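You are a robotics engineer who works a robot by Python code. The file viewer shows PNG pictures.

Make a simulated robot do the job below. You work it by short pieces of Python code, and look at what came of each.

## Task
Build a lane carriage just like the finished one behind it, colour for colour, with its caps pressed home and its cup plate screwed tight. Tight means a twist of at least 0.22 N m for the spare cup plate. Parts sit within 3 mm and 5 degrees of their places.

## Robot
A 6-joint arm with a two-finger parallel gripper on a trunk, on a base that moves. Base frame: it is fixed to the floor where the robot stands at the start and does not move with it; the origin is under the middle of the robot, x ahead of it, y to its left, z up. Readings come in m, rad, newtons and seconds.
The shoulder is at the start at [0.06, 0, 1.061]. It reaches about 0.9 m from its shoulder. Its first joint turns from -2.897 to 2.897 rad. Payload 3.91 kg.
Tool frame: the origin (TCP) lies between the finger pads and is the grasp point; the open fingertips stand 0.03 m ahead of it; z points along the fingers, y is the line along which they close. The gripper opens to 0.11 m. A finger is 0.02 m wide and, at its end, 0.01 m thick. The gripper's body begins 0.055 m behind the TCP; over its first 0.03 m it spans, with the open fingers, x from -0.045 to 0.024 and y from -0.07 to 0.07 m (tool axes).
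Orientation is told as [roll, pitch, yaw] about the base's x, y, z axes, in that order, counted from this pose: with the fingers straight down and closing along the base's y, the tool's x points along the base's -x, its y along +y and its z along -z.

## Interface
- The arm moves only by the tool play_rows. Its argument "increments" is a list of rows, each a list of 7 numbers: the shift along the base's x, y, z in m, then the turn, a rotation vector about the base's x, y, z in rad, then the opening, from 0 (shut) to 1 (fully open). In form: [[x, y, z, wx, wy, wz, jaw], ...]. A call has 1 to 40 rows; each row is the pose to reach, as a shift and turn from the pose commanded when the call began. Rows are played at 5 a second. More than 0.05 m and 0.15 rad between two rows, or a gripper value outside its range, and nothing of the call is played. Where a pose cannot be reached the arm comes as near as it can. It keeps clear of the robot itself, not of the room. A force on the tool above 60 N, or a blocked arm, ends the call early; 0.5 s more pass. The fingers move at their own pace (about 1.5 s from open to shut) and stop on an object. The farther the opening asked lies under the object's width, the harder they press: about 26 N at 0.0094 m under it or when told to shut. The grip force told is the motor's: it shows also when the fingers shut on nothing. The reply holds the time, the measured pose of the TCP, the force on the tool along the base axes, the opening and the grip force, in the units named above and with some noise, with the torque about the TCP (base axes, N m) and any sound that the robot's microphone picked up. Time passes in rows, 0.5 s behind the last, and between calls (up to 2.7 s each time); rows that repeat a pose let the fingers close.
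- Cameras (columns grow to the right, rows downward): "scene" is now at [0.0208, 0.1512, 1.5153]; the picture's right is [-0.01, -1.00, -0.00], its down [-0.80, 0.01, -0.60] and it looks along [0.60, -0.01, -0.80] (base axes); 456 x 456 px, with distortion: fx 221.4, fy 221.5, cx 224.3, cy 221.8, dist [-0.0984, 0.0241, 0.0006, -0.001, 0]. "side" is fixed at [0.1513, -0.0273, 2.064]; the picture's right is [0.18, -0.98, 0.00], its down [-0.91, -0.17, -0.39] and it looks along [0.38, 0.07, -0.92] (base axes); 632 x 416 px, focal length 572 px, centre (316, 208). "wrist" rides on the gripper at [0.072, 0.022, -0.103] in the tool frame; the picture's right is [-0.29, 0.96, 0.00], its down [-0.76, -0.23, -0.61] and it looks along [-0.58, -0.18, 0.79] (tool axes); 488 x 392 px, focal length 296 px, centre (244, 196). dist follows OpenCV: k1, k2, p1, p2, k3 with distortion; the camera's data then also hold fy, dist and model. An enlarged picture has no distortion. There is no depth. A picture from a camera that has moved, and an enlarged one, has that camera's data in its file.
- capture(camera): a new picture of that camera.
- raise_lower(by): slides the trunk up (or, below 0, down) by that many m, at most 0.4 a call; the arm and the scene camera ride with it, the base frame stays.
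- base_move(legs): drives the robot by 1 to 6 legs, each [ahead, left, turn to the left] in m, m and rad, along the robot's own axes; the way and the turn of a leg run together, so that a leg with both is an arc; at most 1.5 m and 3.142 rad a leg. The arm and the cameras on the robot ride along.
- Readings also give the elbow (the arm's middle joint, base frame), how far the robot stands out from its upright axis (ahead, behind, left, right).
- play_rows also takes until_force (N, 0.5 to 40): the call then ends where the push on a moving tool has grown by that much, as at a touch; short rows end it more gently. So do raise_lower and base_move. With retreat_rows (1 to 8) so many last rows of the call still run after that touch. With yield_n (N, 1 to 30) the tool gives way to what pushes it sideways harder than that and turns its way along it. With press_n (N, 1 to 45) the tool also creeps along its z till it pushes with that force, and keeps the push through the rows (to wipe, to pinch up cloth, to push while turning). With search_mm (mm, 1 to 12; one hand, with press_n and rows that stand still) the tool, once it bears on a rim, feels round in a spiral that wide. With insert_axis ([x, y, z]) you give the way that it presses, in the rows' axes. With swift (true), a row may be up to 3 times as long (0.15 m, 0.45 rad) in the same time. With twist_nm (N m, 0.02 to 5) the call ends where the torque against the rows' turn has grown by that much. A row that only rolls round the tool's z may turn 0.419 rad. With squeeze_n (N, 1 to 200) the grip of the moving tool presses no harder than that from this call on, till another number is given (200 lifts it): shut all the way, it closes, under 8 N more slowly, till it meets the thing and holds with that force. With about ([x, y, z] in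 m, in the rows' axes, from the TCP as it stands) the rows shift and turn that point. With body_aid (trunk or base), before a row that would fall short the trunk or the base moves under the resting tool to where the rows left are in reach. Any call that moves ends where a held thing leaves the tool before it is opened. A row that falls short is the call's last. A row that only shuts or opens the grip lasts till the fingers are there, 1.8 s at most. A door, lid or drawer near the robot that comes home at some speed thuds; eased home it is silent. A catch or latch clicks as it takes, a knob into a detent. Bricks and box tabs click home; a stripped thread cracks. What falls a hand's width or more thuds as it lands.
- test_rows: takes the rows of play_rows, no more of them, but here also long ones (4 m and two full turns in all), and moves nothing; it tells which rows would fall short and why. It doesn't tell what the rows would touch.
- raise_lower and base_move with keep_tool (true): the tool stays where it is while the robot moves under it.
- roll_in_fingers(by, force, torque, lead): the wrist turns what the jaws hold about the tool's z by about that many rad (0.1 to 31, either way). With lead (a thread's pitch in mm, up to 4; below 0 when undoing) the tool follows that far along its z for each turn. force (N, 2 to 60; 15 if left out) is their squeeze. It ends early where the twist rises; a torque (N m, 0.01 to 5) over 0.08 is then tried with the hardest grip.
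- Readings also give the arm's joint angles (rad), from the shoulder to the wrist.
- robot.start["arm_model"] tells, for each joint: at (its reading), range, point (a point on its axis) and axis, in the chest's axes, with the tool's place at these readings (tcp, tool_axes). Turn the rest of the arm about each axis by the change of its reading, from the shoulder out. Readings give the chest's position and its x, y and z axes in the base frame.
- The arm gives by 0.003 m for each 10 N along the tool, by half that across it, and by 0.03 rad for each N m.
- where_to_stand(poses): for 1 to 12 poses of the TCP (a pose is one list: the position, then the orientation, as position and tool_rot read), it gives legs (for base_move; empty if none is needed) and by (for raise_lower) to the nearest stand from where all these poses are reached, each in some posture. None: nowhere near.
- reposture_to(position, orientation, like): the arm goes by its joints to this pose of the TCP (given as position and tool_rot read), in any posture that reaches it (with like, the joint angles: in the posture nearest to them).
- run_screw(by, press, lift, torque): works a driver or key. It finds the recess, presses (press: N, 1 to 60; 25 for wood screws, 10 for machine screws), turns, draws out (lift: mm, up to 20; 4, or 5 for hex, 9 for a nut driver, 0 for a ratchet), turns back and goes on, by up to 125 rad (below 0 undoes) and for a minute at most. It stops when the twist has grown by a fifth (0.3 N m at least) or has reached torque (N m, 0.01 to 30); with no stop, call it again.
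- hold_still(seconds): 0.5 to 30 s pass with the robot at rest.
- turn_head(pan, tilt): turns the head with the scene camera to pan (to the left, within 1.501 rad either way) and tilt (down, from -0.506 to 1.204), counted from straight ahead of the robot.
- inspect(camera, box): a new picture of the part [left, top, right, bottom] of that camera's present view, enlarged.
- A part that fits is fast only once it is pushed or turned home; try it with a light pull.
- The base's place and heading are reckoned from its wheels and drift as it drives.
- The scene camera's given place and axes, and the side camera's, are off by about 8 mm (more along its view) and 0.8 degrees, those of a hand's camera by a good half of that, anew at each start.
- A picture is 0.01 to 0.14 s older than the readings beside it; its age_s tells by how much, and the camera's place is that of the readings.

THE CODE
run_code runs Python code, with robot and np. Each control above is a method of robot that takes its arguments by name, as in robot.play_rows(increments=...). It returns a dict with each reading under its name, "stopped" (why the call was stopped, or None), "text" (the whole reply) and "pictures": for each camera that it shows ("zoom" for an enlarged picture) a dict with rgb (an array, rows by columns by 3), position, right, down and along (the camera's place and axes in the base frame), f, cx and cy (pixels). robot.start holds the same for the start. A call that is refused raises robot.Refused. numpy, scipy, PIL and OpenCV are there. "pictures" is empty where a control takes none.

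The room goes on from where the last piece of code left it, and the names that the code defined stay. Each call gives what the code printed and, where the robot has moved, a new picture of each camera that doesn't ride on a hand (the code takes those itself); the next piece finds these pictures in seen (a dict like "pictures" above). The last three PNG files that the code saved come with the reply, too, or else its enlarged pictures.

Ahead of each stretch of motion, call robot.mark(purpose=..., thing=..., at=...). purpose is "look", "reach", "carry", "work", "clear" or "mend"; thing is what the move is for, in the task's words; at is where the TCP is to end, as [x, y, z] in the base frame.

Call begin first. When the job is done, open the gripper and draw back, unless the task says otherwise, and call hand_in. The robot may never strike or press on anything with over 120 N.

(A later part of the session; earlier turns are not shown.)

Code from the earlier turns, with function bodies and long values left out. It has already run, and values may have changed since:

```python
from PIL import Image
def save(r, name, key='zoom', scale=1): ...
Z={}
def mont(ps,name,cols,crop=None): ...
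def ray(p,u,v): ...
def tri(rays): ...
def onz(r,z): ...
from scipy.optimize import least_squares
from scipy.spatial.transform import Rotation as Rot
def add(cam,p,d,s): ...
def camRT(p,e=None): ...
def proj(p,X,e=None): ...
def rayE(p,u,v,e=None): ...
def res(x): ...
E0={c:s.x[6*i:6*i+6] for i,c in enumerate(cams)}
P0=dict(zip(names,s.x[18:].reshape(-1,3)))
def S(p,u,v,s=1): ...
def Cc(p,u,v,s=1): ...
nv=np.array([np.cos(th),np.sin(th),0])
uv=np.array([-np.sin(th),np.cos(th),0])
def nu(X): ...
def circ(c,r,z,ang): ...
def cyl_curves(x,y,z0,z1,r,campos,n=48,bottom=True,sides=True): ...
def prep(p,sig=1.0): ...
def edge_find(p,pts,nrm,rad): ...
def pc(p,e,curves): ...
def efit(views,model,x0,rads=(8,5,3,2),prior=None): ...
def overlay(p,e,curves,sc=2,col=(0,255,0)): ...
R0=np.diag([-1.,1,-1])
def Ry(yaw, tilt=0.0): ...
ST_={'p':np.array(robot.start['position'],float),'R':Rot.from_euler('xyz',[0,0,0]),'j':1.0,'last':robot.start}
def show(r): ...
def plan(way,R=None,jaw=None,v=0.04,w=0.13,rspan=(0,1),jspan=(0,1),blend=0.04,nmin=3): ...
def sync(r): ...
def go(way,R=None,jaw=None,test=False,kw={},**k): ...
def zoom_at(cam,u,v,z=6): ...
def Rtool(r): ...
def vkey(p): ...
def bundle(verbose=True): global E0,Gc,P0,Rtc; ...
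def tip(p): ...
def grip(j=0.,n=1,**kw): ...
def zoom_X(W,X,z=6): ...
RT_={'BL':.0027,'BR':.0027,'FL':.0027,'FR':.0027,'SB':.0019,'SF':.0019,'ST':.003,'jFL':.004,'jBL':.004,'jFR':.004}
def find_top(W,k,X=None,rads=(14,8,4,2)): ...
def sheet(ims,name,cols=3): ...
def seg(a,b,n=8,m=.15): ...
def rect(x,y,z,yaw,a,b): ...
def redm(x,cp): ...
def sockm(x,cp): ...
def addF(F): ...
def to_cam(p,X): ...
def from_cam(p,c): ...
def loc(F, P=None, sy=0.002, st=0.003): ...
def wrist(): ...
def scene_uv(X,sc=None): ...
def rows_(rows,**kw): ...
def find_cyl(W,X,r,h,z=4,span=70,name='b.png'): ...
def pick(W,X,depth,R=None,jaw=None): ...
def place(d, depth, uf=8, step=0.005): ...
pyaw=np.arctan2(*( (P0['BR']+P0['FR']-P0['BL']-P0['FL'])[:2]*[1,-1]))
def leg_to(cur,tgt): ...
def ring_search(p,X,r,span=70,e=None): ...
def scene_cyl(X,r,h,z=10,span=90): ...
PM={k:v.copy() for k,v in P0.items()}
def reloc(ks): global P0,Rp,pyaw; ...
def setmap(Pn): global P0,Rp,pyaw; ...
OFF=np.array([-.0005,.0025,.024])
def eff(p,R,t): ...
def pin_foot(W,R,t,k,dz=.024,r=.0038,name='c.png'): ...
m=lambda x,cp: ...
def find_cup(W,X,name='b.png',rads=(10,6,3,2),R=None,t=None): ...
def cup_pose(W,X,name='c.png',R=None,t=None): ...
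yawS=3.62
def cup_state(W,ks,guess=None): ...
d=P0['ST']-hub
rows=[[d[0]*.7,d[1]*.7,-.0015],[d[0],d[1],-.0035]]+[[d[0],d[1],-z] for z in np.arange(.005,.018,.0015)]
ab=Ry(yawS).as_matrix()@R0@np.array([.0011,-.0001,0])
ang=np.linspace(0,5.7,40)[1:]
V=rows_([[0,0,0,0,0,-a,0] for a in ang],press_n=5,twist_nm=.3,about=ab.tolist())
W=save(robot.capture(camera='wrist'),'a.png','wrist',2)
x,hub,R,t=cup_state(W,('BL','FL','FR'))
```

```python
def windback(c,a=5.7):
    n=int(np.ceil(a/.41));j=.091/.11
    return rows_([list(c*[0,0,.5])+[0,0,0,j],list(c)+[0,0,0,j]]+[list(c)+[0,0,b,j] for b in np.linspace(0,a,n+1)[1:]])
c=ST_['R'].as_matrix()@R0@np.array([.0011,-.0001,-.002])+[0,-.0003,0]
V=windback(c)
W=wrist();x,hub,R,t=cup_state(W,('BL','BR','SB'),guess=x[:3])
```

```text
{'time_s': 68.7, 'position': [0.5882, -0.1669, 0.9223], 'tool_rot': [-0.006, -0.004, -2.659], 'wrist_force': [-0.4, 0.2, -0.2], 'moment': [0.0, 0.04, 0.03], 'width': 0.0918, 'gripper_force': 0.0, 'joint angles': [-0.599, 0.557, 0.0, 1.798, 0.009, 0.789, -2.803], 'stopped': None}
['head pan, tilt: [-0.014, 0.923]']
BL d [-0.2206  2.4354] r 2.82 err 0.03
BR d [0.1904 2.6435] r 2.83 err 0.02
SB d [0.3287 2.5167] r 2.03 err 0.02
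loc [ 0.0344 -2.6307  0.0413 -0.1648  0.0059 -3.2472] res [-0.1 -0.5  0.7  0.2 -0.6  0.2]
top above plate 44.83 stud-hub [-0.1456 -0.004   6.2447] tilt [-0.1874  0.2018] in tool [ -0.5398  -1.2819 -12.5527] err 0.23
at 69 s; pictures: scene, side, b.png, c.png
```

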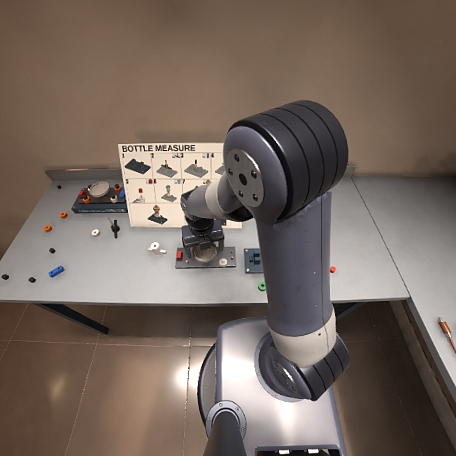

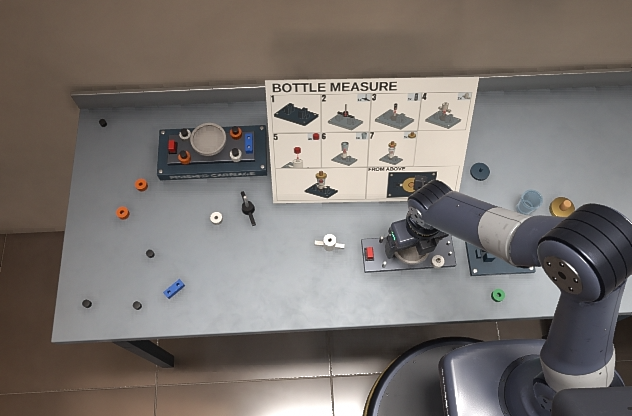

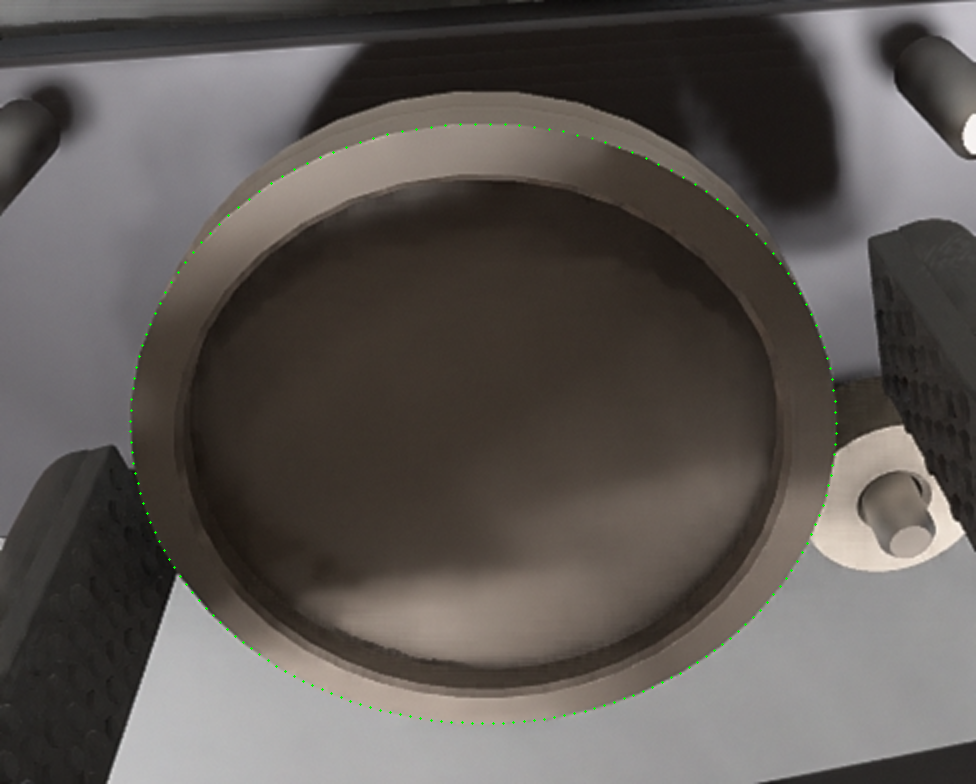

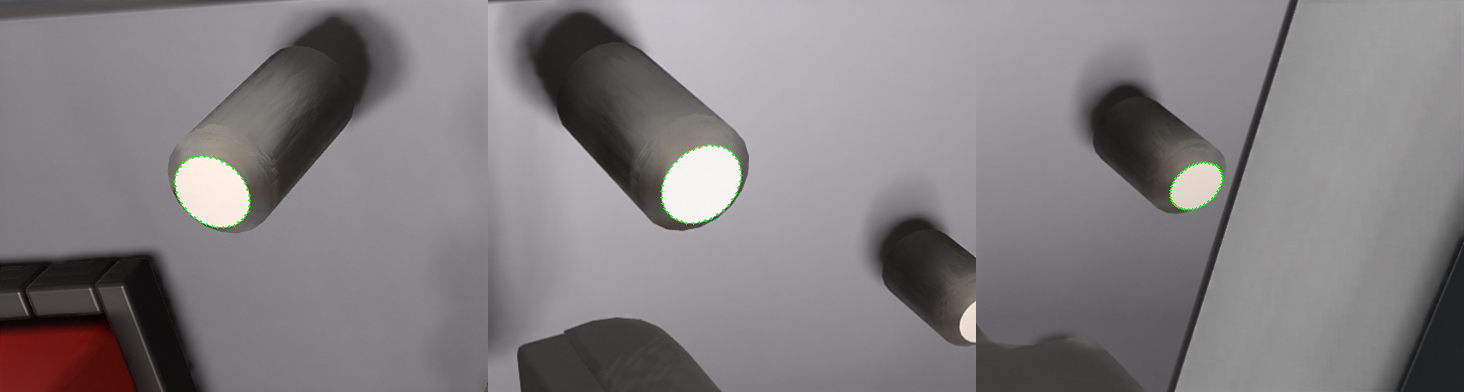

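```python
def regrip(x,R,t,k=.7):
    o=Rtc.T@((x[:3]-t)@R-Gc);c=ST_['R'].as_matrix()@R0@np.array([o[0]*k,(o[1]+.0003)*k,0])
    return rows_([list(c)+[0,0,0,0]])
def stroke(a=5.7,step=.38,**kw):
    n=int(np.ceil(a/step-1e-6));return rows_([[0,0,0,0,0,-b,0] for b in np.linspace(0,a,n+1)[1:]],**kw)
regrip(x,R,t)
V=stroke(press_n=4,twist_nm=.25)
W=wrist();x,hub,R,t=cup_state(W,('BL','FL','FR'),guess=x[:3]-[0,0,.0011])
if not V['stopped']:
    V=windback(np.array([0,0,.0018]))
    W=wrist();x,hub,R,t=cup_state(W,('BL','BR','SB'),guess=x[:3])
```

```text
{'time_s': 69.7, 'position': [0.5893, -0.1649, 0.921], 'tool_rot': [-0.005, -0.004, -2.664], 'wrist_force': [1.4, 0.9, -0.2], 'moment': [0.08, 0.02, -0.01], 'width': 0.078, 'gripper_force': 25.9, 'joint angles': [-0.6, 0.557, 0.0, 1.799, 0.009, 0.785, -2.793], 'stopped': None}
['head pan, tilt: [-0.014, 0.923]']
{'time_s': 73.5, 'position': [0.5882, -0.1674, 0.9207], 'tool_rot': [-0.005, -0.005, -2.085], 'wrist_force': [-0.7, -2.6, 1.2], 'moment': [0.04, -0.03, 0.01], 'width': 0.078, 'gripper_force': 25.7, 'joint angles': [-0.602, 0.56, 0.0, 1.798, 0.005, 0.789, 2.915], 'stopped': None}
['head pan, tilt: [-0.014, 0.923]']
BL d [0.2374 1.6628] r 2.81 err 0.04
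FL d [0.5474 2.8473] r 2.79 err 0.01
FR d [-1.6427  3.0286] r 2.78 err 0.07
loc [ 0.3898 -1.6726  1.2825  2.1387 -0.0662 12.8551] res [-2.  -0.3  1.5  1.7  1.3 -1.7]
top above plate 43.75 stud-hub [-0.1641  0.0952  7.331 ] tilt [-0.0679  0.043 ] in tool [ -0.0707  -0.3402 -12.7928] err 0.2
{'time_s': 77.5, 'position': [0.5883, -0.1669, 0.9212], 'tool_rot': [-0.005, -0.004, -2.665], 'wrist_force': [-0.2, 1.1, -0.6], 'moment': [-0.02, -0.02, 0.02], 'width': 0.0905, 'gripper_force': 0.1, 'joint angles': [-0.6, 0.557, 0.0, 1.801, 0.009, 0.784, -2.794], 'stopped': None}
['head pan, tilt: [-0.014, 0.923]']
BL d [-0.6206  1.6324] r 2.83 err 0.04
BR d [-1.2989  1.0884] r 2.84 err 0.08
SB d [-1.5411  0.9243] r 2.04 err 0.0
loc [ 0.8033 -1.3455 -0.4475  1.2991  0.0194  5.3771] res [-0.   1.   0.2 -0.3 -0.2 -0.7]
top above plate 43.69 stud-hub [-0.1764 -0.0072  7.387 ] tilt [-0.1181  0.1848] in tool [ -0.4796  -0.4065 -12.4721] err 0.21
at 77 s; pictures: scene, side, b.png, c.png
```

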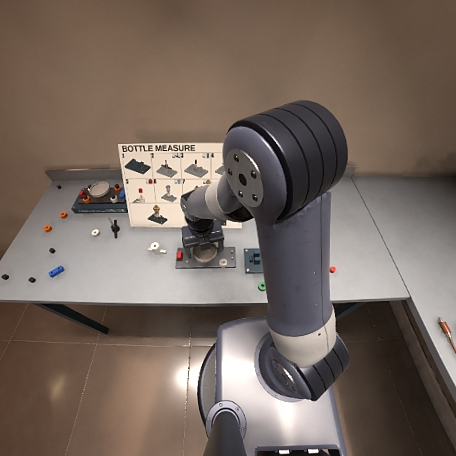

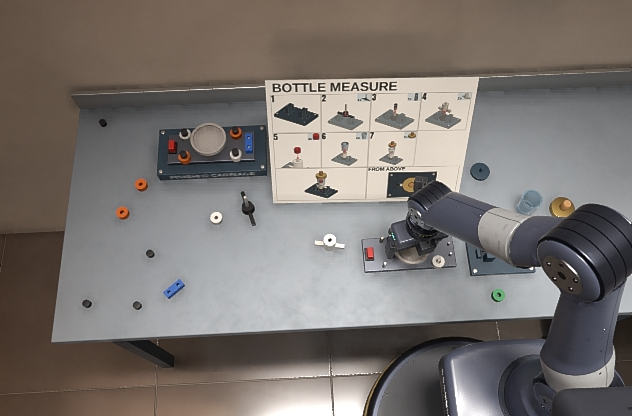

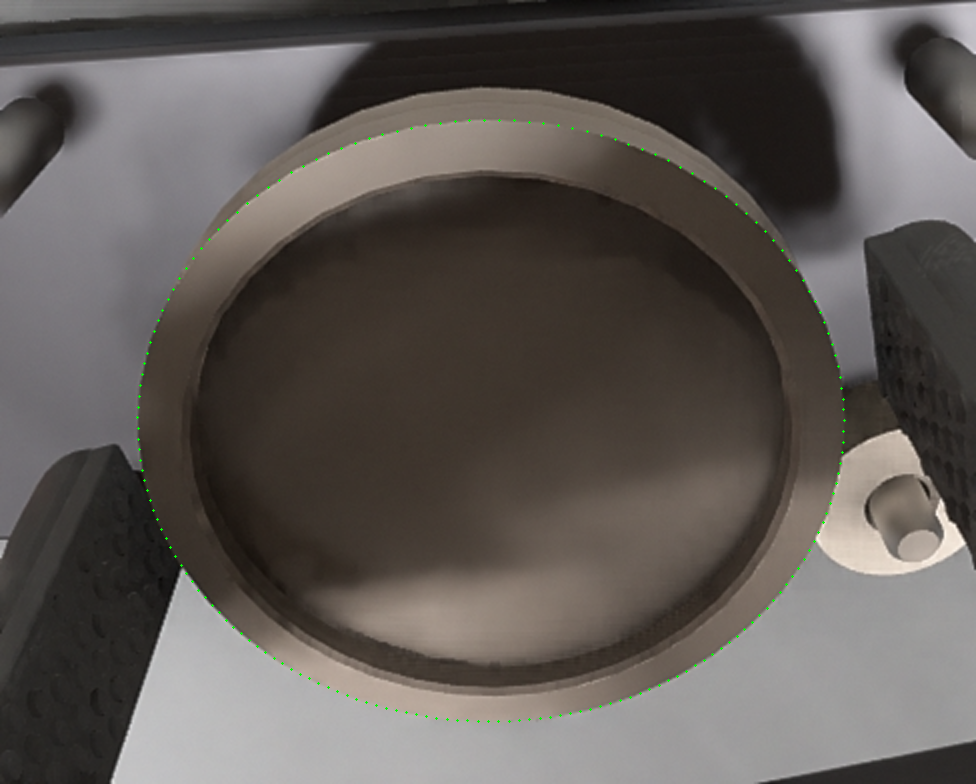

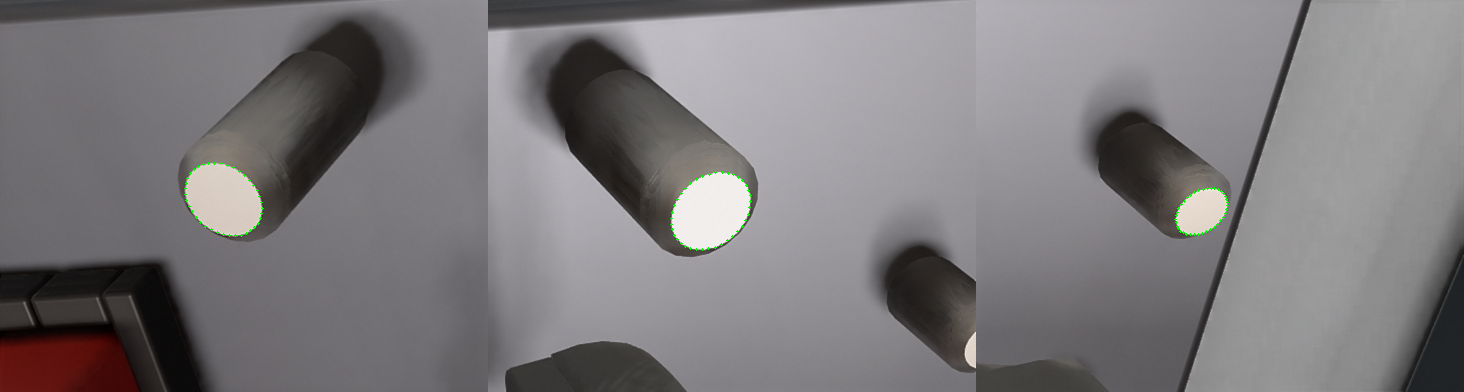

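```python
loc.__defaults__=(None,.05,.005)
for i in range(2):
    regrip(x,R,t)
    V=stroke(press_n=8,twist_nm=.25)
    W=wrist();x,hub,R,t=cup_state(W,('BL','FL','FR'),guess=x[:3]-[0,0,.0011])
    if V['stopped']:break
    V=windback(np.array([0,0,.0028]))
    W=wrist();x,hub,R,t=cup_state(W,('BL','BR','SB'),guess=x[:3])
    if np.linalg.norm((P0['ST']-hub)[:2])>.0008:break
```

```text
{'time_s': 78.5, 'position': [0.5882, -0.1669, 0.9208], 'tool_rot': [-0.003, -0.004, -2.662], 'wrist_force': [3.1, -0.2, -0.9], 'moment': [0.05, -0.03, -0.01], 'width': 0.0778, 'gripper_force': 25.5, 'joint angles': [-0.602, 0.559, 0.0, 1.801, 0.007, 0.784, -2.796], 'stopped': None}
['head pan, tilt: [-0.014, 0.923]']
{'time_s': 82.3, 'position': [0.5886, -0.1648, 0.9194], 'tool_rot': [-0.001, -0.004, -2.081], 'wrist_force': [0.6, 0.9, 6.3], 'moment': [-0.05, 0.08, 0.02], 'width': 0.0778, 'gripper_force': 25.7, 'joint angles': [-0.602, 0.564, 0.0, 1.798, 0.005, 0.784, 2.909], 'stopped': None}
['head pan, tilt: [-0.014, 0.923]']
BL d [ 0.7689 -0.0604] r 2.8 err 0.03
FL d [1.3809 0.9758] r 2.78 err 0.01
FR d [-0.6133  1.6433] r 2.78 err 0.09
loc [-0.1617  0.4034  1.4619  0.4611  0.574  13.8289] res [ 0.2 -0.8  0.3  1.3 -0.6 -0.2]
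top above plate 42.45 stud-hub [-0.1918  0.007   8.6286] tilt [-0.1685 -0.0101] in tool [ -0.5921  -0.3303 -12.7894] err 0.22
{'time_s': 85.9, 'position': [0.5873, -0.1659, 0.92], 'tool_rot': [-0.003, -0.004, -2.661], 'wrist_force': [-1.2, -0.5, -0.8], 'moment': [0.02, -0.01, 0.01], 'width': 0.0909, 'gripper_force': 0.0, 'joint angles': [-0.604, 0.56, 0.0, 1.803, 0.005, 0.78, -2.789], 'stopped': None}
['head pan, tilt: [-0.014, 0.923]']
BL d [-0.6707  1.8178] r 2.82 err 0.02
BR d [-1.1285  1.3912] r 2.85 err 0.04
SB d [-1.2823  1.081 ] r 2.04 err 0.02
loc [ 0.7192 -1.5685 -0.4603  1.0508  0.052   4.2544] res [-0.1  0.2  1.1 -0.  -1.  -0.2]
top above plate 42.5 stud-hub [-0.1451 -0.0531  8.5805] tilt [-0.3363  0.0741] in tool [ -0.1758   0.0501 -12.5765] err 0.23
{'time_s': 86.9, 'position': [0.5874, -0.1654, 0.9201], 'tool_rot': [-0.001, -0.006, -2.661], 'wrist_force': [-1.5, -1.3, 0.0], 'moment': [-0.03, -0.07, -0.05], 'width': 0.0782, 'gripper_force': 26.1, 'joint angles': [-0.604, 0.562, 0.0, 1.801, 0.003, 0.782, -2.791], 'stopped': None}
['head pan, tilt: [-0.014, 0.923]']
{'time_s': 90.7, 'position': [0.588, -0.1672, 0.9177], 'tool_rot': [0.0, 0.001, -2.08], 'wrist_force': [0.4, -1.9, 5.6], 'moment': [0.17, 0.15, 0.03], 'width': 0.0782, 'gripper_force': 26.0, 'joint angles': [-0.604, 0.564, 0.0, 1.805, 0.002, 0.773, 2.913], 'stopped': None}
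['head pan, tilt: [-0.014, 0.923]']
BL d [0.5325 2.2836] r 2.82 err 0.04
FL d [0.6665 3.1467] r 2.8 err 0.01
FR d [-1.0365  2.7011] r 2.81 err 0.02
loc [-0.2991 -1.9161  0.2219  0.7712  0.6109 13.0936] res [ 0.3 -0.9  0.2  1.5 -0.7 -0.4]
top above plate 41.27 stud-hub [-0.1692  0.0008  9.8074] tilt [-0.2052 -0.0264] in tool [  0.0606  -0.3279 -13.2109] err 0.23
{'time_s': 94.3, 'position': [0.5858, -0.1671, 0.9185], 'tool_rot': [0.002, 0.0, -2.662], 'wrist_force': [0.2, 0.2, -0.2], 'moment': [-0.03, -0.02, 0.0], 'width': 0.091, 'gripper_force': 0.1, 'joint angles': [-0.607, 0.564, 0.0, 1.805, -0.002, 0.775, -2.782], 'stopped': None}
['head pan, tilt: [-0.014, 0.923]']
BL d [-0.2513  2.5169] r 2.83 err 0.03
BR d [-0.573   1.9411] r 2.84 err 0.04
SB d [-0.7321  1.7992] r 2.04 err 0.03
loc [ 0.191  -2.1177 -0.5573  0.2441 -0.0246  3.8663] res [-0.   0.   0.2  0.  -0.2 -0.1]
top above plate 41.43 stud-hub [-0.1612  0.0093  9.651 ] tilt [-0.1123  0.1601] in tool [  0.2329  -0.3617 -12.9601] err 0.22
at 94 s; pictures: scene, side, b.png, c.png
```

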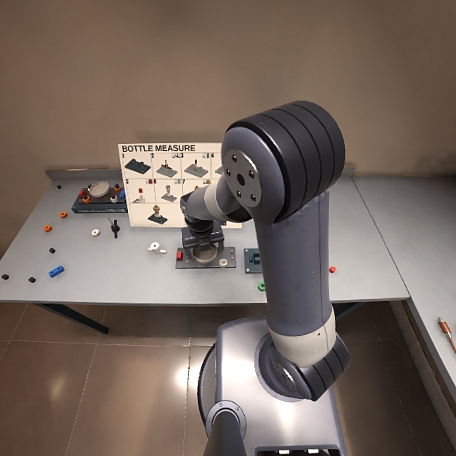

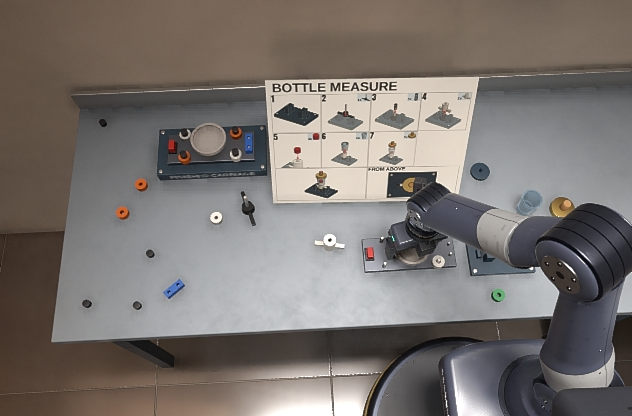

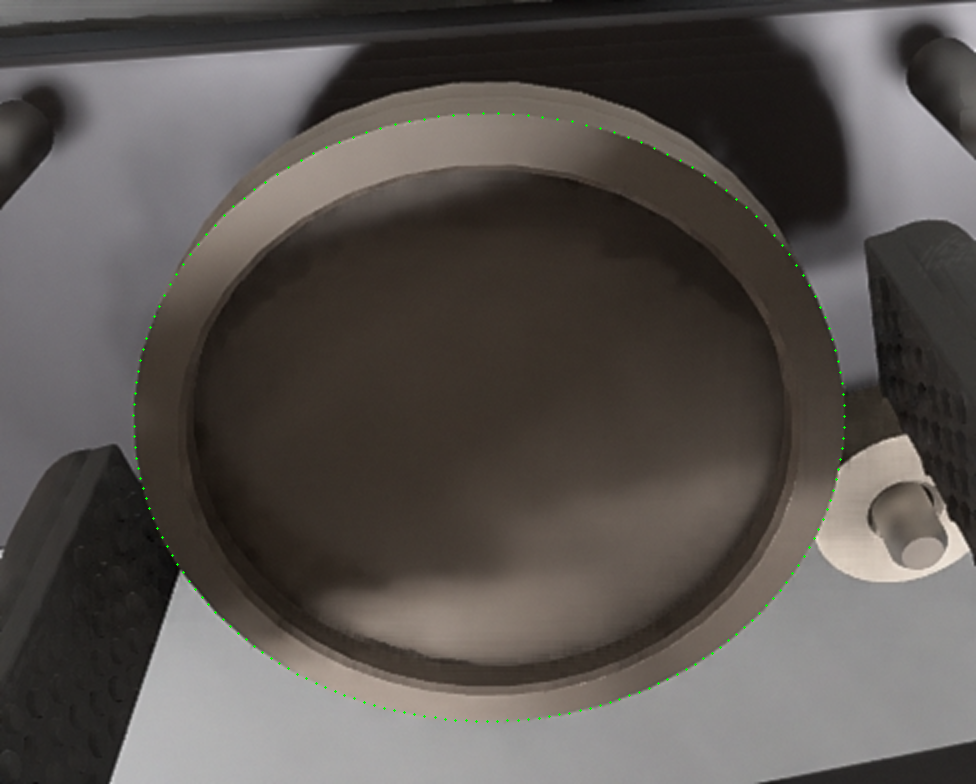

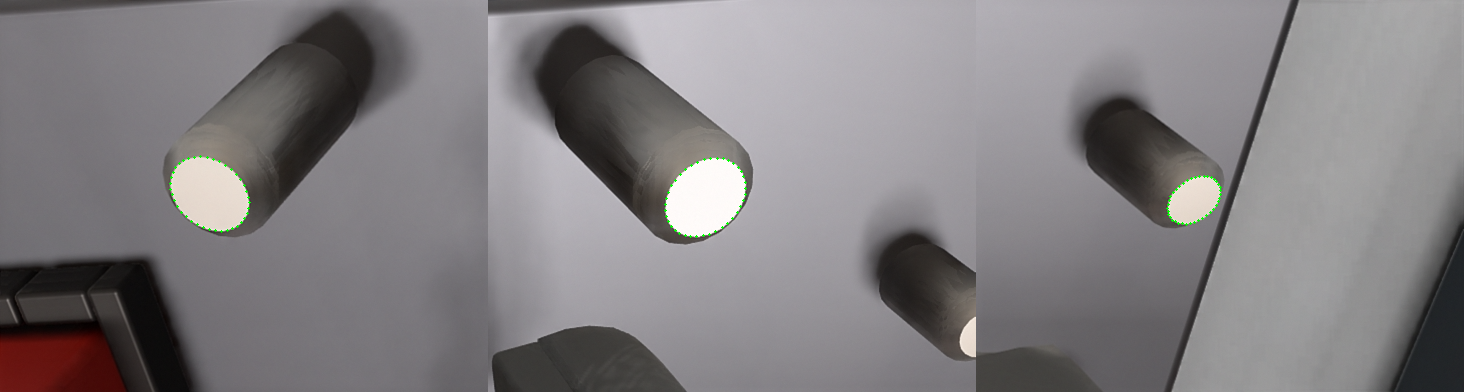

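```python
regrip(x,R,t)
ang=np.r_[np.arange(1,11)*.1,1+np.arange(1,31)*.05]
V=rows_([[0,0,0,0,0,-a,0] for a in ang],press_n=10,twist_nm=.16)
ST_['R']=Ry(V['tool_rot'][2])
W=save(robot.capture(camera='wrist'),'a.png','wrist',2)
```

```text
{'time_s': 95.3, 'position': [0.5871, -0.1656, 0.9179], 'tool_rot': [0.002, -0.002, -2.662], 'wrist_force': [-2.1, 1.5, 0.3], 'moment': [0.0, 0.05, 0.05], 'width': 0.0779, 'gripper_force': 26.2, 'joint angles': [-0.604, 0.565, 0.0, 1.803, 0.002, 0.775, -2.787], 'stopped': None}
['head pan, tilt: [-0.014, 0.923]']
{'time_s': 103.7, 'position': [0.5884, -0.1647, 0.917], 'tool_rot': [0.001, -0.002, 1.129], 'wrist_force': [0.3, 1.5, 10.5], 'moment': [0.07, 0.28, 0.08], 'width': 0.0779, 'gripper_force': 26.1, 'joint angles': [-0.602, 0.569, 0.0, 1.799, 0.003, 0.768, -0.297], 'stopped': None}
['head pan, tilt: [-0.014, 0.923]']
a.png (976, 784) {'position': array([ 0.5391, -0.2234,  1.0187]), 'right': array([-0.7402,  0.6723,  0.0028]), 'down': array([0.5336, 0.585 , 0.6108]), 'along': array([ 0.4091,  0.4536, -0.7918]), 'f': 296.3, 'cx': 244.0, 'cy': 196.0, 'age_s': 0.088}
at 104 s; pictures: scene, side, a.png
```

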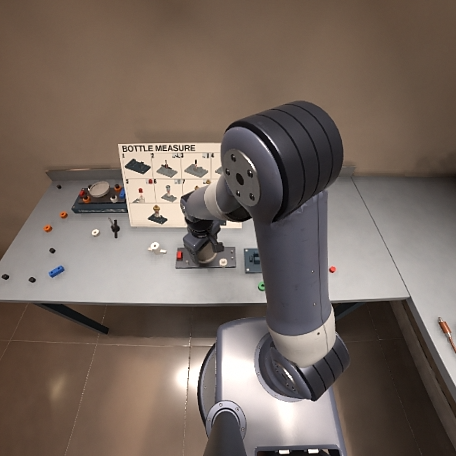

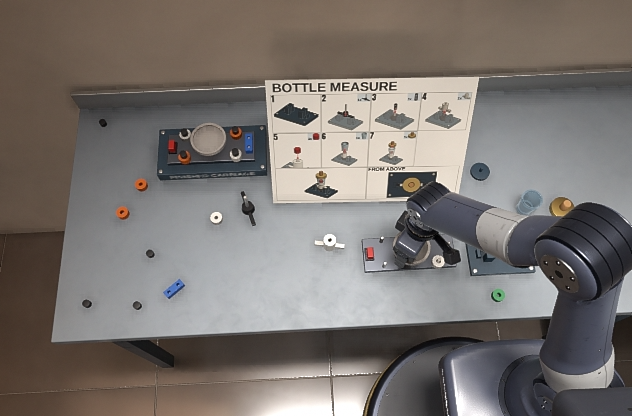

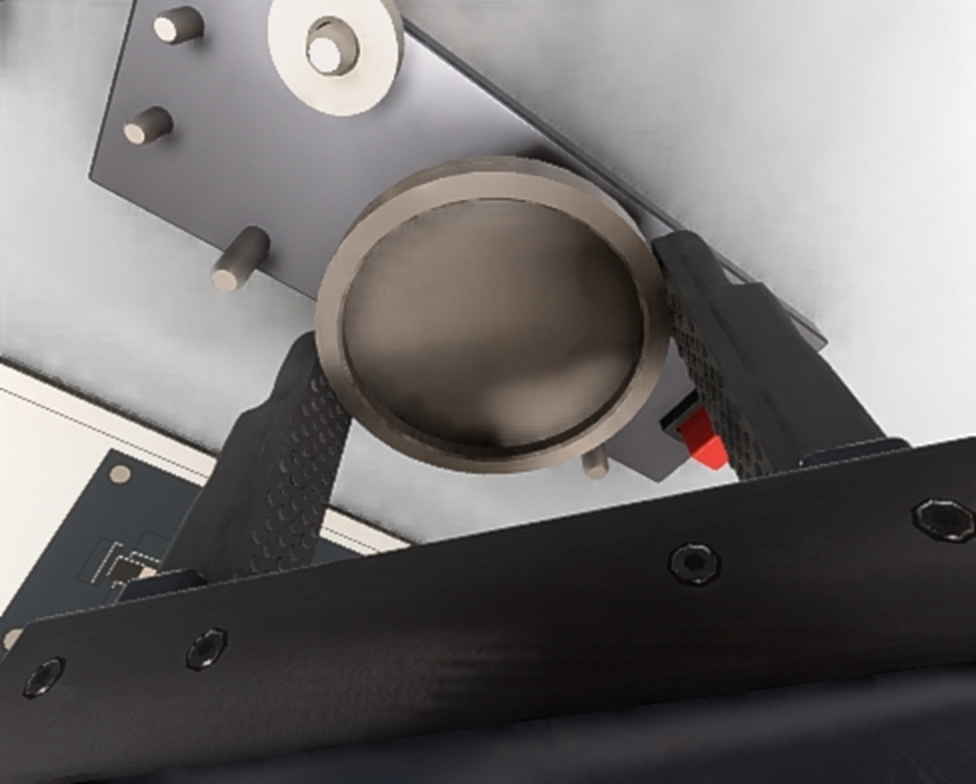

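```python
x,hub,R,t=cup_state(W,('FR','BR','SB','SF','BL'),guess=x[:3]-[0,0,.0005])
V=rows_([[0,0,0,0,0,-a,0] for a in np.arange(1,41)*.025],press_n=14,twist_nm=.22)
print(V['text'])
ST_['R']=Ry(V['tool_rot'][2])
W=save(robot.capture(camera='wrist'),'a.png','wrist',2)
```

```text
FR d [-0.0514  0.6184] r 2.8 err 0.05
BR d [-0.3814 -0.1115] r 2.78 err 0.21
SB d [-0.7051  0.2489] r 2.01 err 0.01
SF d [-0.6021  0.5543] r 2.01 err 0.01
BL d [ 1.4014 -0.4705] r 2.79 err 0.2
loc [-0.3306 -0.9201  0.9498 -0.9841 -0.5592 12.5555] res [ 0.8  0.  -0.4 -0.  -0.5  0.  -0.2  0.3  0.1 -0.5]
top above plate 40.87 stud-hub [-0.1639  0.0084 10.2124] tilt [0.2416 0.1272] in tool [ -0.0476  -0.3318 -13.6466] err 0.22
{'time_s': 107.1, 'position': [0.5886, -0.1648, 0.917], 'tool_rot': [0.001, -0.005, 0.965], 'wrist_force': [-1.3, 0.7, 1.4], 'moment': [0.03, -0.11, -0.09], 'width': 0.0779, 'gripper_force': 25.5, 'joint angles': [-0.602, 0.567, 0.0, 1.801, 0.002, 0.766, -0.133], 'stopped': 'stopped in row 7: the torque grew by the amount asked; the commanded pose is now the measured one'}
['head pan, tilt: [-0.014, 0.923]', 'stopped in row 7: the torque grew by the amount asked; the commanded pose is now the measured one']
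time_s: 107.1
position: [0.5886, -0.1648, 0.917]
tool_rot: [0.001, -0.005, 0.965]
wrist_force: [-1.3, 0.7, 1.4]
moment: [0.03, -0.11, -0.09]
width: 0.0779
gripper_force: 25.5
joint angles: [-0.602, 0.567, 0.0, 1.801, 0.002, 0.766, -0.133]
elbow: [0.4468, -0.327, 1.3853]
joints allow a turn about the tool's z of: [3.142, -2.793]
trunk travel left (down, up): [-0.501, 0.089]
robot x, y, heading: [0.2731, -0.4658, 0.23]
stands out: [0.435, 0.296, 0.296, 0.296]
chest position: [0.2726, -0.4641, 1.0609]
chest axes: [[0.9735, 0.2289, -0.0003], [-0.2289, 0.9735, -0.001], [0.0001, 0.001, 1.0]]
head pan, tilt: [-0.014, 0.923]
stopped in row 7: the torque grew by the amount asked; the commanded pose is now the measured one
a.png (976, 784) {'position': array([ 0.5305, -0.2138,  1.0192]), 'right': array([-0.6207,  0.7841,  0.0032]), 'down': array([0.6219, 0.4897, 0.6111]), 'along': array([ 0.4775,  0.3813, -0.7916]), 'f': 296.3, 'cx': 244.0, 'cy': 196.0, 'age_s': 0.073}
at 107 s; pictures: scene, side, b.png, a.png
```

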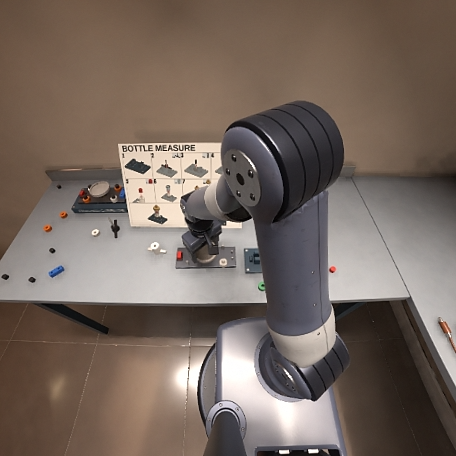

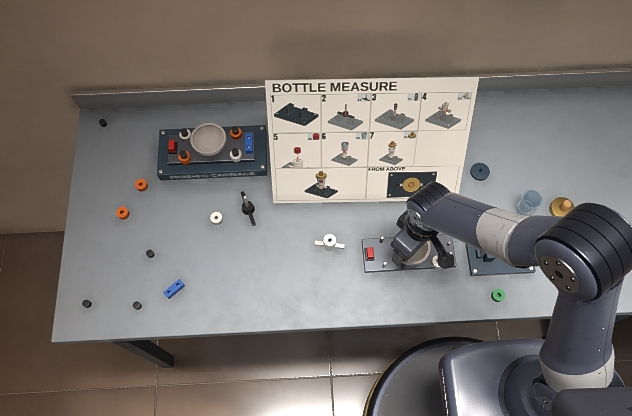

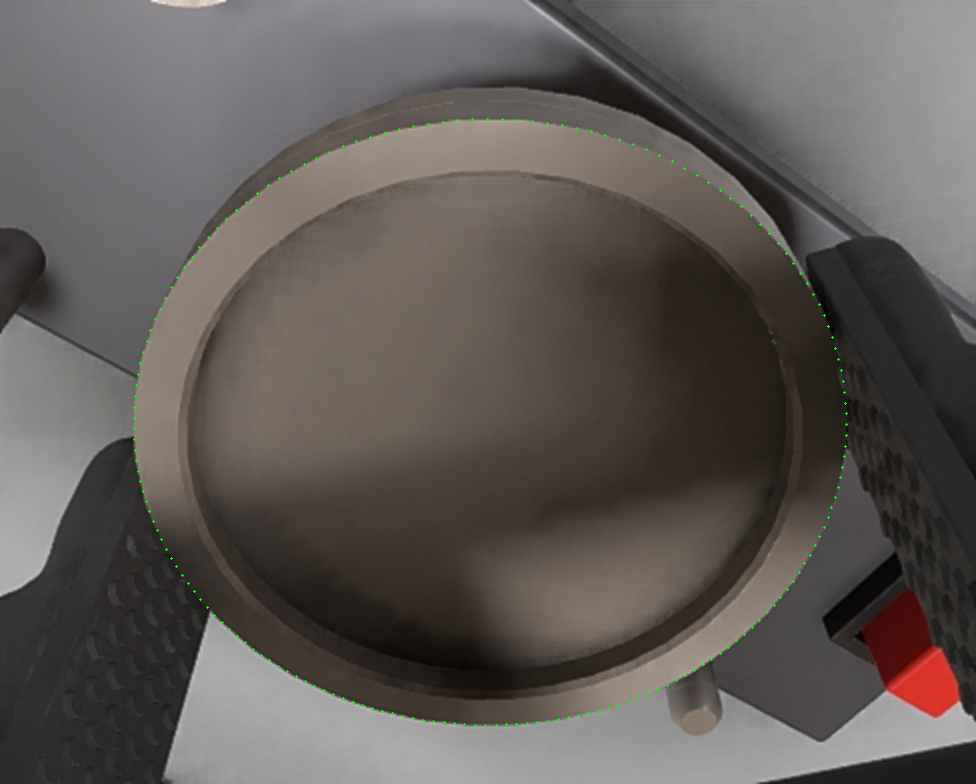

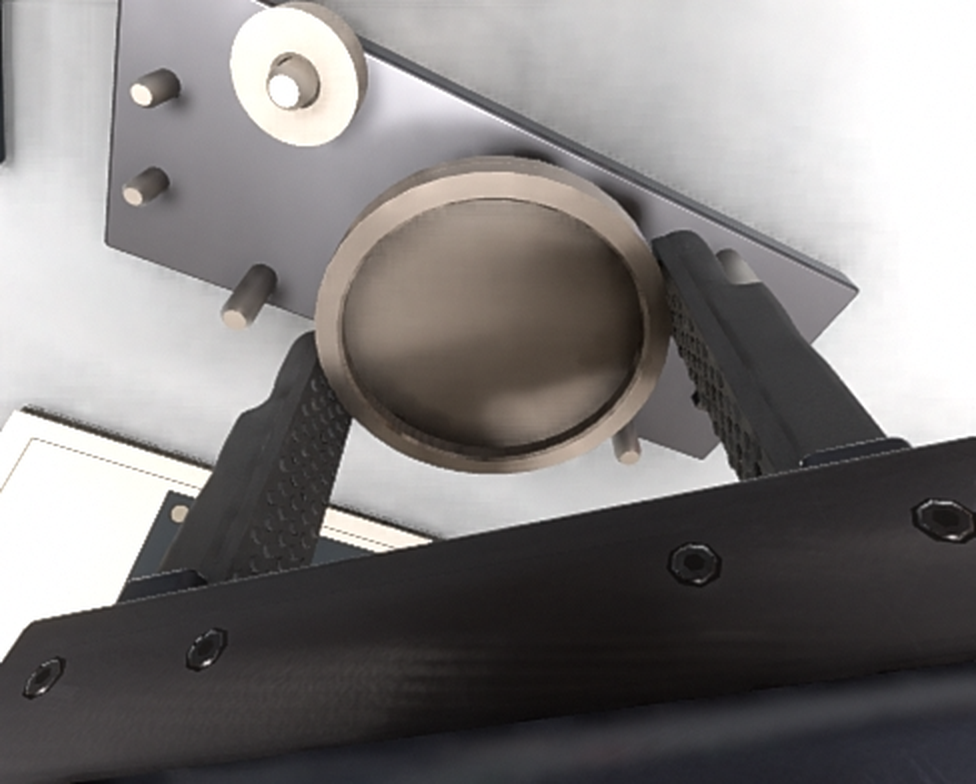

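```python
x,hub,R,t=cup_state(W,('FR','BR','SB','SF','BL'),guess=x[:3])
V=rows_([[0,0,0,0,0,-a,0] for a in [0,.003,.007,.012,.017,.022,.027,.03,.03,.03,.03]],press_n=14)
print(V['text'])
W=wrist();x,hub,R,t=cup_state(W,('FR','BR','SB','SF','BL'),guess=x[:3])
```

```text
FR d [0.1844 1.1148] r 2.81 err 0.02
BR d [-0.0038  0.8036] r 2.8 err 0.18
SB d [-0.2269  0.9808] r 2.01 err 0.03
SF d [-0.1705  1.1056] r 2.02 err 0.03
BL d [0.9926 0.7832] r 2.82 err 0.2
loc [-0.4561 -1.251   0.3453 -1.1839 -0.7521  6.4745] res [ 1.  -0.2 -0.5 -0.  -0.6  0.2 -0.1  0.5  0.  -0.5]
top above plate 40.85 stud-hub [-0.1568  0.0228 10.2239] tilt [0.2242 0.1275] in tool [ -0.0366  -0.3238 -13.699 ] err 0.21
{'time_s': 109.5, 'position': [0.5886, -0.1648, 0.917], 'tool_rot': [-0.001, -0.006, 0.943], 'wrist_force': [-2.8, -0.5, 15.1], 'moment': [-0.26, -0.1, 0.09], 'width': 0.0779, 'gripper_force': 26.3, 'joint angles': [-0.602, 0.571, 0.0, 1.799, 0.002, 0.766, -0.112], 'stopped': None}
['chest axes: [[0.9735, 0.2288, 0.0002], [-0.2288, 0.9735, -0.0006], [-0.0004, 0.0006, 1.0]]', 'head pan, tilt: [-0.014, 0.923]']
time_s: 109.5
position: [0.5886, -0.1648, 0.917]
tool_rot: [-0.001, -0.006, 0.943]
wrist_force: [-2.8, -0.5, 15.1]
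mean force: [-2.25, -1.08, 15.13]
moment: [-0.26, -0.1, 0.09]
width: 0.0779
gripper_force: 26.3
joint angles: [-0.602, 0.571, 0.0, 1.799, 0.002, 0.766, -0.112]
elbow: [0.4453, -0.3232, 1.3856]
joints allow a turn about the tool's z of: [3.142, -2.793]
trunk travel left (down, up): [-0.501, 0.089]
robot x, y, heading: [0.2732, -0.4658, 0.23]
stands out: [0.435, 0.296, 0.296, 0.296]
chest position: [0.2713, -0.4639, 1.0608]
chest axes: [[0.9735, 0.2288, 0.0002], [-0.2288, 0.9735, -0.0006], [-0.0004, 0.0006, 1.0]]
head pan, tilt: [-0.014, 0.923]
FR d [0.1378 2.5808] r 2.82 err 0.16
BR d [0.3401 2.3279] r 2.82 err 0.2
SB d [0.0459 2.3221] r 2.03 err 0.02
SF d [-0.071   2.4302] r 2.03 err 0.03
BL d [1.112  2.8372] r 2.83 err 0.21
loc [-0.1565 -2.8693 -0.321  -0.723  -0.276   6.6451] res [ 0.6  0.1 -0.3 -0.3 -0.4 -0.1 -0.2  0.5  0.2 -0.3]
top above plate 40.85 stud-hub [-0.1574  0.0238 10.2327] tilt [0.2056 0.0359] in tool [ -0.0345  -0.3118 -13.7247] err 0.19
at 110 s; pictures: scene, side, b.png
```

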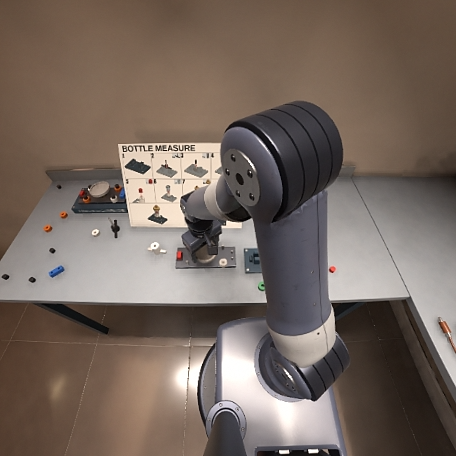

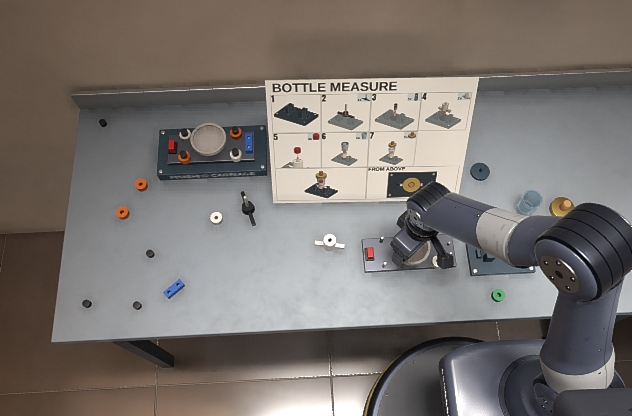

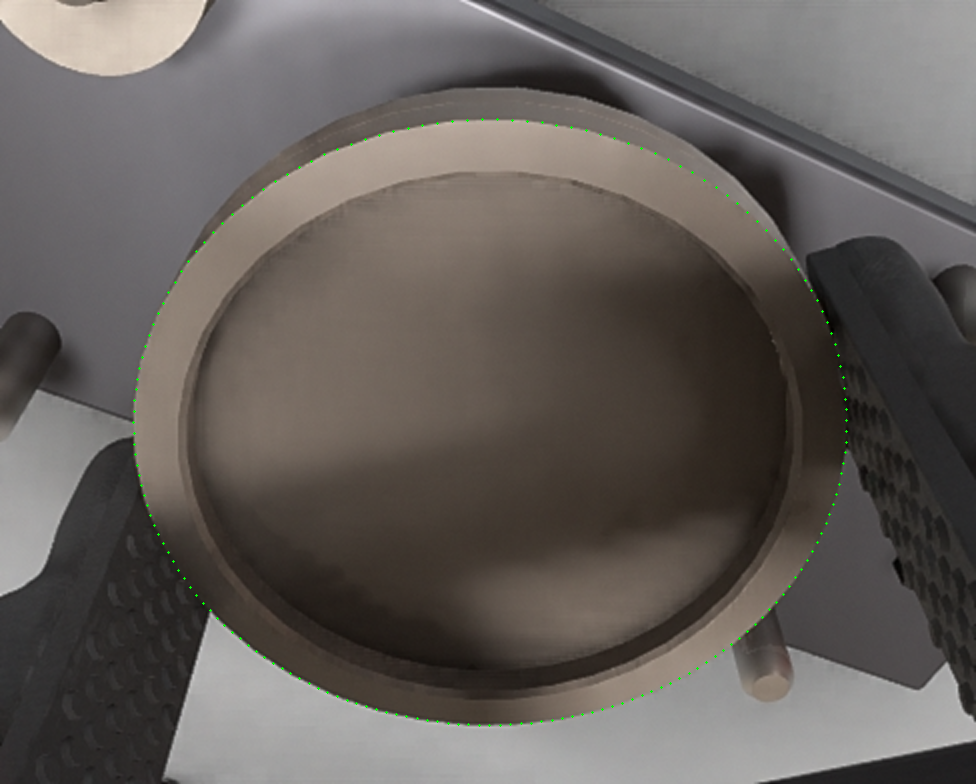

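```python
V=rows_([[0,0,0,0,0,-a,0] for a in np.arange(1,31)*.012],press_n=14,twist_nm=.30)
ST_['R']=Ry(V['tool_rot'][2])
W=wrist();x,hub,R,t=cup_state(W,('FR','BR','SB','SF','BL'),guess=x[:3])
```

```text
{'time_s': 113.0, 'position': [0.5888, -0.1649, 0.9169], 'tool_rot': [0.0, -0.007, 0.856], 'wrist_force': [-1.9, 0.1, 1.8], 'moment': [0.58, 0.6, 0.19], 'width': 0.0779, 'gripper_force': 26.2, 'joint angles': [-0.604, 0.567, 0.0, 1.801, 0.0, 0.766, -0.023], 'stopped': 'stopped in row 9: the torque grew by the amount asked; the commanded pose is now the measured one'}
['head pan, tilt: [-0.014, 0.923]', 'stopped in row 9: the torque grew by the amount asked; the commanded pose is now the measured one']
FR d [-0.1839  2.1519] r 2.81 err 0.03
BR d [-0.1986  1.938 ] r 2.81 err 0.16
SB d [-0.3566  1.9908] r 2.02 err 0.03
SF d [-0.3929  2.0746] r 2.02 err 0.01
BL d [0.4428 2.01  ] r 2.82 err 0.21
loc [ 0.03   -2.353   0.0597 -0.3722 -0.3218  4.8778] res [ 0.4 -0.1 -0.4 -0.1 -0.3 -0.   0.   0.4  0.1 -0.2]
top above plate 40.87 stud-hub [-0.1127  0.0307 10.212 ] tilt [0.127  0.0404] in tool [  0.004   -0.2973 -13.7914] err 0.21
at 113 s; pictures: scene, side, b.png
```

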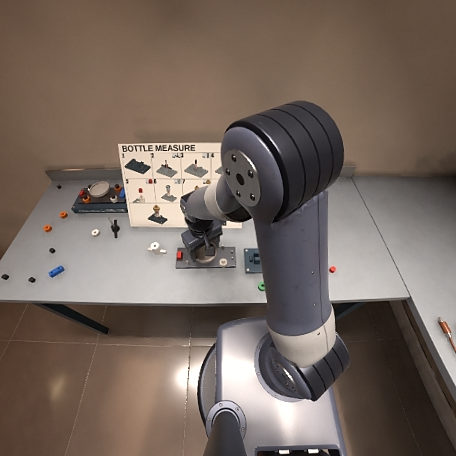

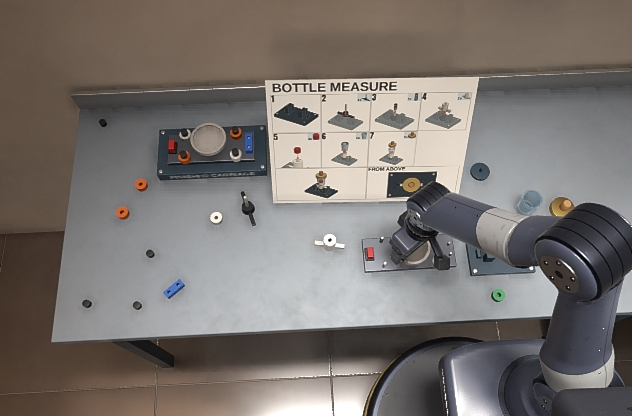

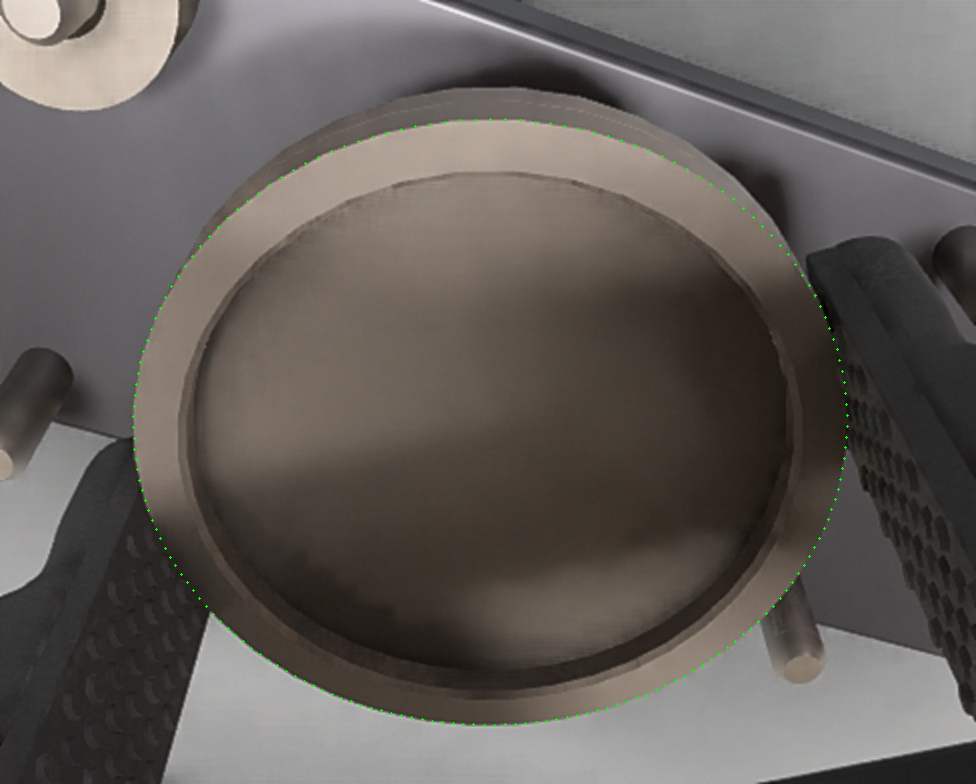

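```python
p=ST_['p']
robot.mark(purpose='clear',thing='cup plate',at=[p[0],p[1],1.0])
grip(0.094/.11)
V=go([[p[0],p[1],1.0]],Ry(pyaw),jaw=.07/.11,jspan=(.4,1),rspan=(.3,1))
cur=V['robot x, y, heading']
# table axes in the present reckoning
dth=pyaw-np.arctan2(*((PM['BR']+PM['FR']-PM['BL']-PM['FL'])[:2]*[1,-1]));Q=Rot.from_euler('z',dth)
A=Q.apply(.150*nv+.125*uv-PM['w1']*[1,1,0])+P0['w1']*[1,1,0]
print(nu(Q.inv().apply(np.r_[cur[:2],0]-P0['w1'])+PM['w1']),nu(PM['c4']))
leg=leg_to(cur,[A[0],A[1],cur[2]]);print(A,leg)
robot.mark(purpose='reach',thing='orange roller',at=(P0['o2']+OFF-[0,0,.01]).tolist())
VA=robot.base_move(legs=[leg]);print(VA['text'])
```

```text
{'time_s': 113.5, 'position': [0.5891, -0.1636, 0.9177], 'tool_rot': [-0.002, -0.005, 0.856], 'wrist_force': [0.4, -1.1, 0.6], 'moment': [-0.01, 0.04, 0.01], 'width': 0.0941, 'gripper_force': 0.2, 'joint angles': [-0.606, 0.571, 0.0, 1.798, -0.002, 0.768, -0.021], 'stopped': None}
{'time_s': 115.9, 'position': [0.5888, -0.1651, 1.0003], 'tool_rot': [0.002, -0.007, 0.26], 'wrist_force': [-0.4, -0.7, -0.9], 'moment': [-0.04, 0.01, 0.0], 'width': 0.0708, 'gripper_force': 0.0, 'joint angles': [-0.602, 0.4, 0.0, 1.728, -0.003, 1.009, 0.576], 'stopped': None}
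[ 0.1542 -0.5031  0.    ] [0.8904 0.4147 0.8661]
[0.1239 0.1443 0.    ] [-0.006267315996034287, 0.6280900266505287, 0.0]
time_s: 119.3
position: [0.4354, 0.4723, 0.9988]
tool_rot: [-0.002, -0.005, 0.256]
wrist_force: [-0.6, -0.1, 0.6]
moment: [-0.05, -0.02, -0.01]
width: 0.0708
gripper_force: 0.0
joint angles: [-0.602, 0.4, 0.0, 1.728, -0.003, 1.009, 0.572]
elbow: [0.2541, 0.2753, 1.4083]
trunk travel left (down, up): [-0.501, 0.089]
robot x, y, heading: [0.1151, 0.1756, 0.227]
stands out: [0.433, 0.296, 0.296, 0.296]
chest position: [0.117, 0.1775, 1.0607]
chest axes: [[0.9746, 0.2238, -0.0004], [-0.2238, 0.9746, -0.0018], [0.0, 0.0019, 1.0]]
head pan, tilt: [-0.014, 0.923]
at 119 s; pictures: scene, side
```

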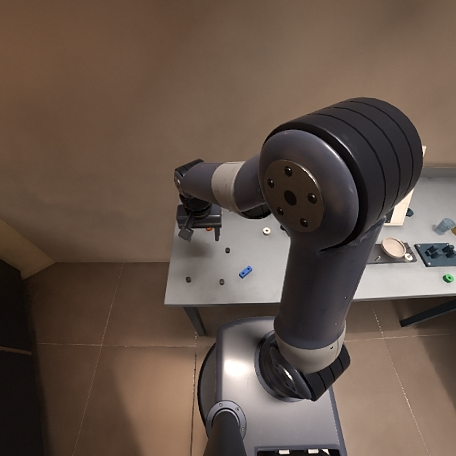

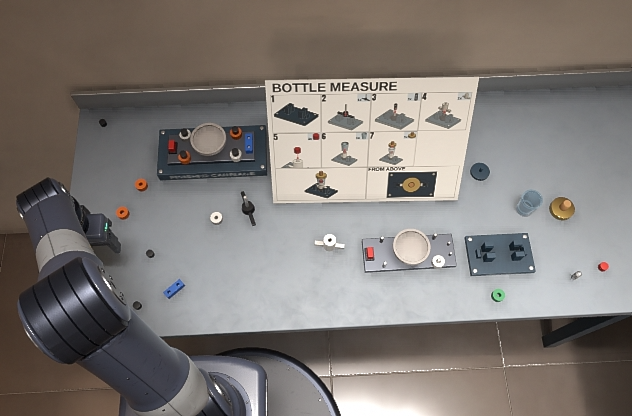

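```python
ps=robot.inspect(camera='side',box=[357,217,463,287])['pictures']['zoom'];print(ps['position'],ps['along'],ps['cx'],Z['base']['cx'])
for q in ('position','right','down','along'):ps[q]=Z['base'][q]
Aa=[];Bb=[]
for k in ('FL','BL','BR','SB','SF'):
    X=PM[k];m=lambda x,cp:[circ(x[:2],RT_[k],X[2],np.linspace(0,2*np.pi,30))]
    xs=[]
    for pic in (Z['base'],ps):
        X1=ring_search(pic,X,lambda X:m(X,0),6,E0['side']);xx,er=efit([(pic,E0['side'])],m,X1[:2],rads=(3,2));xs.append(np.r_[xx,X[2]])
    Aa.append(xs[0]);Bb.append(xs[1]);print(k,(xs[1]-xs[0])*1e3)
Aa=np.array(Aa);Bb=np.array(Bb);c0=PM['ST'].copy()
s=least_squares(lambda x:(Rot.from_euler('z',x[2]).apply(Aa-c0)+c0+[x[0],x[1],0]-Bb)[:,:2].ravel(),np.zeros(3));print(s.x*1e3,s.fun*1e3)
Image.fromarray(overlay(ps,None,[],2)).save('b.png')
PL=['FL','BL','FR','BR','SB','SF','ST','pFL','pFR','pBL','pBR']
for k in PL:PM[k]=Rot.from_euler('z',s.x[2]).apply(PM[k]-c0)+c0+[s.x[0],s.x[1],0]
scene_cyl.__defaults__=(8,110)
Pn=reloc(['w1','g','c1','c2','c3'])
```

```text
[ 0.1513 -0.0272  2.064 ] [ 0.3793  0.0711 -0.9225] -242.6 -242.6
FL [-0.3725  0.6418  0.    ]
BL [-0.2615  0.2185  0.    ]
BR [-1.1063  0.0102  0.    ]
SB [-1.3533  0.089   0.    ]
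SF [-1.352  0.231  0.   ]
[-0.7299  0.3216 -7.3491] [ 0.0026 -0.01   -0.0046  0.0065  0.0136  0.0024  0.0167 -0.014  -0.0283  0.0152]
w1 [-2.6592 17.939   0.    ]
g [-1.7902 17.8186  0.    ]
c1 [-2.9438 17.8366  0.    ]
c2 [-2.7234 17.6408  0.    ]
c3 [-2.8997 18.0486  0.    ]
[0.0046 0.0053 0.0047] [ 0.012   0.0745 -0.0669  0.1224  0.1445  0.0429 -0.0673  0.0941 -0.0223 -0.3339]
at 119 s; pictures: b.png, a.png
```

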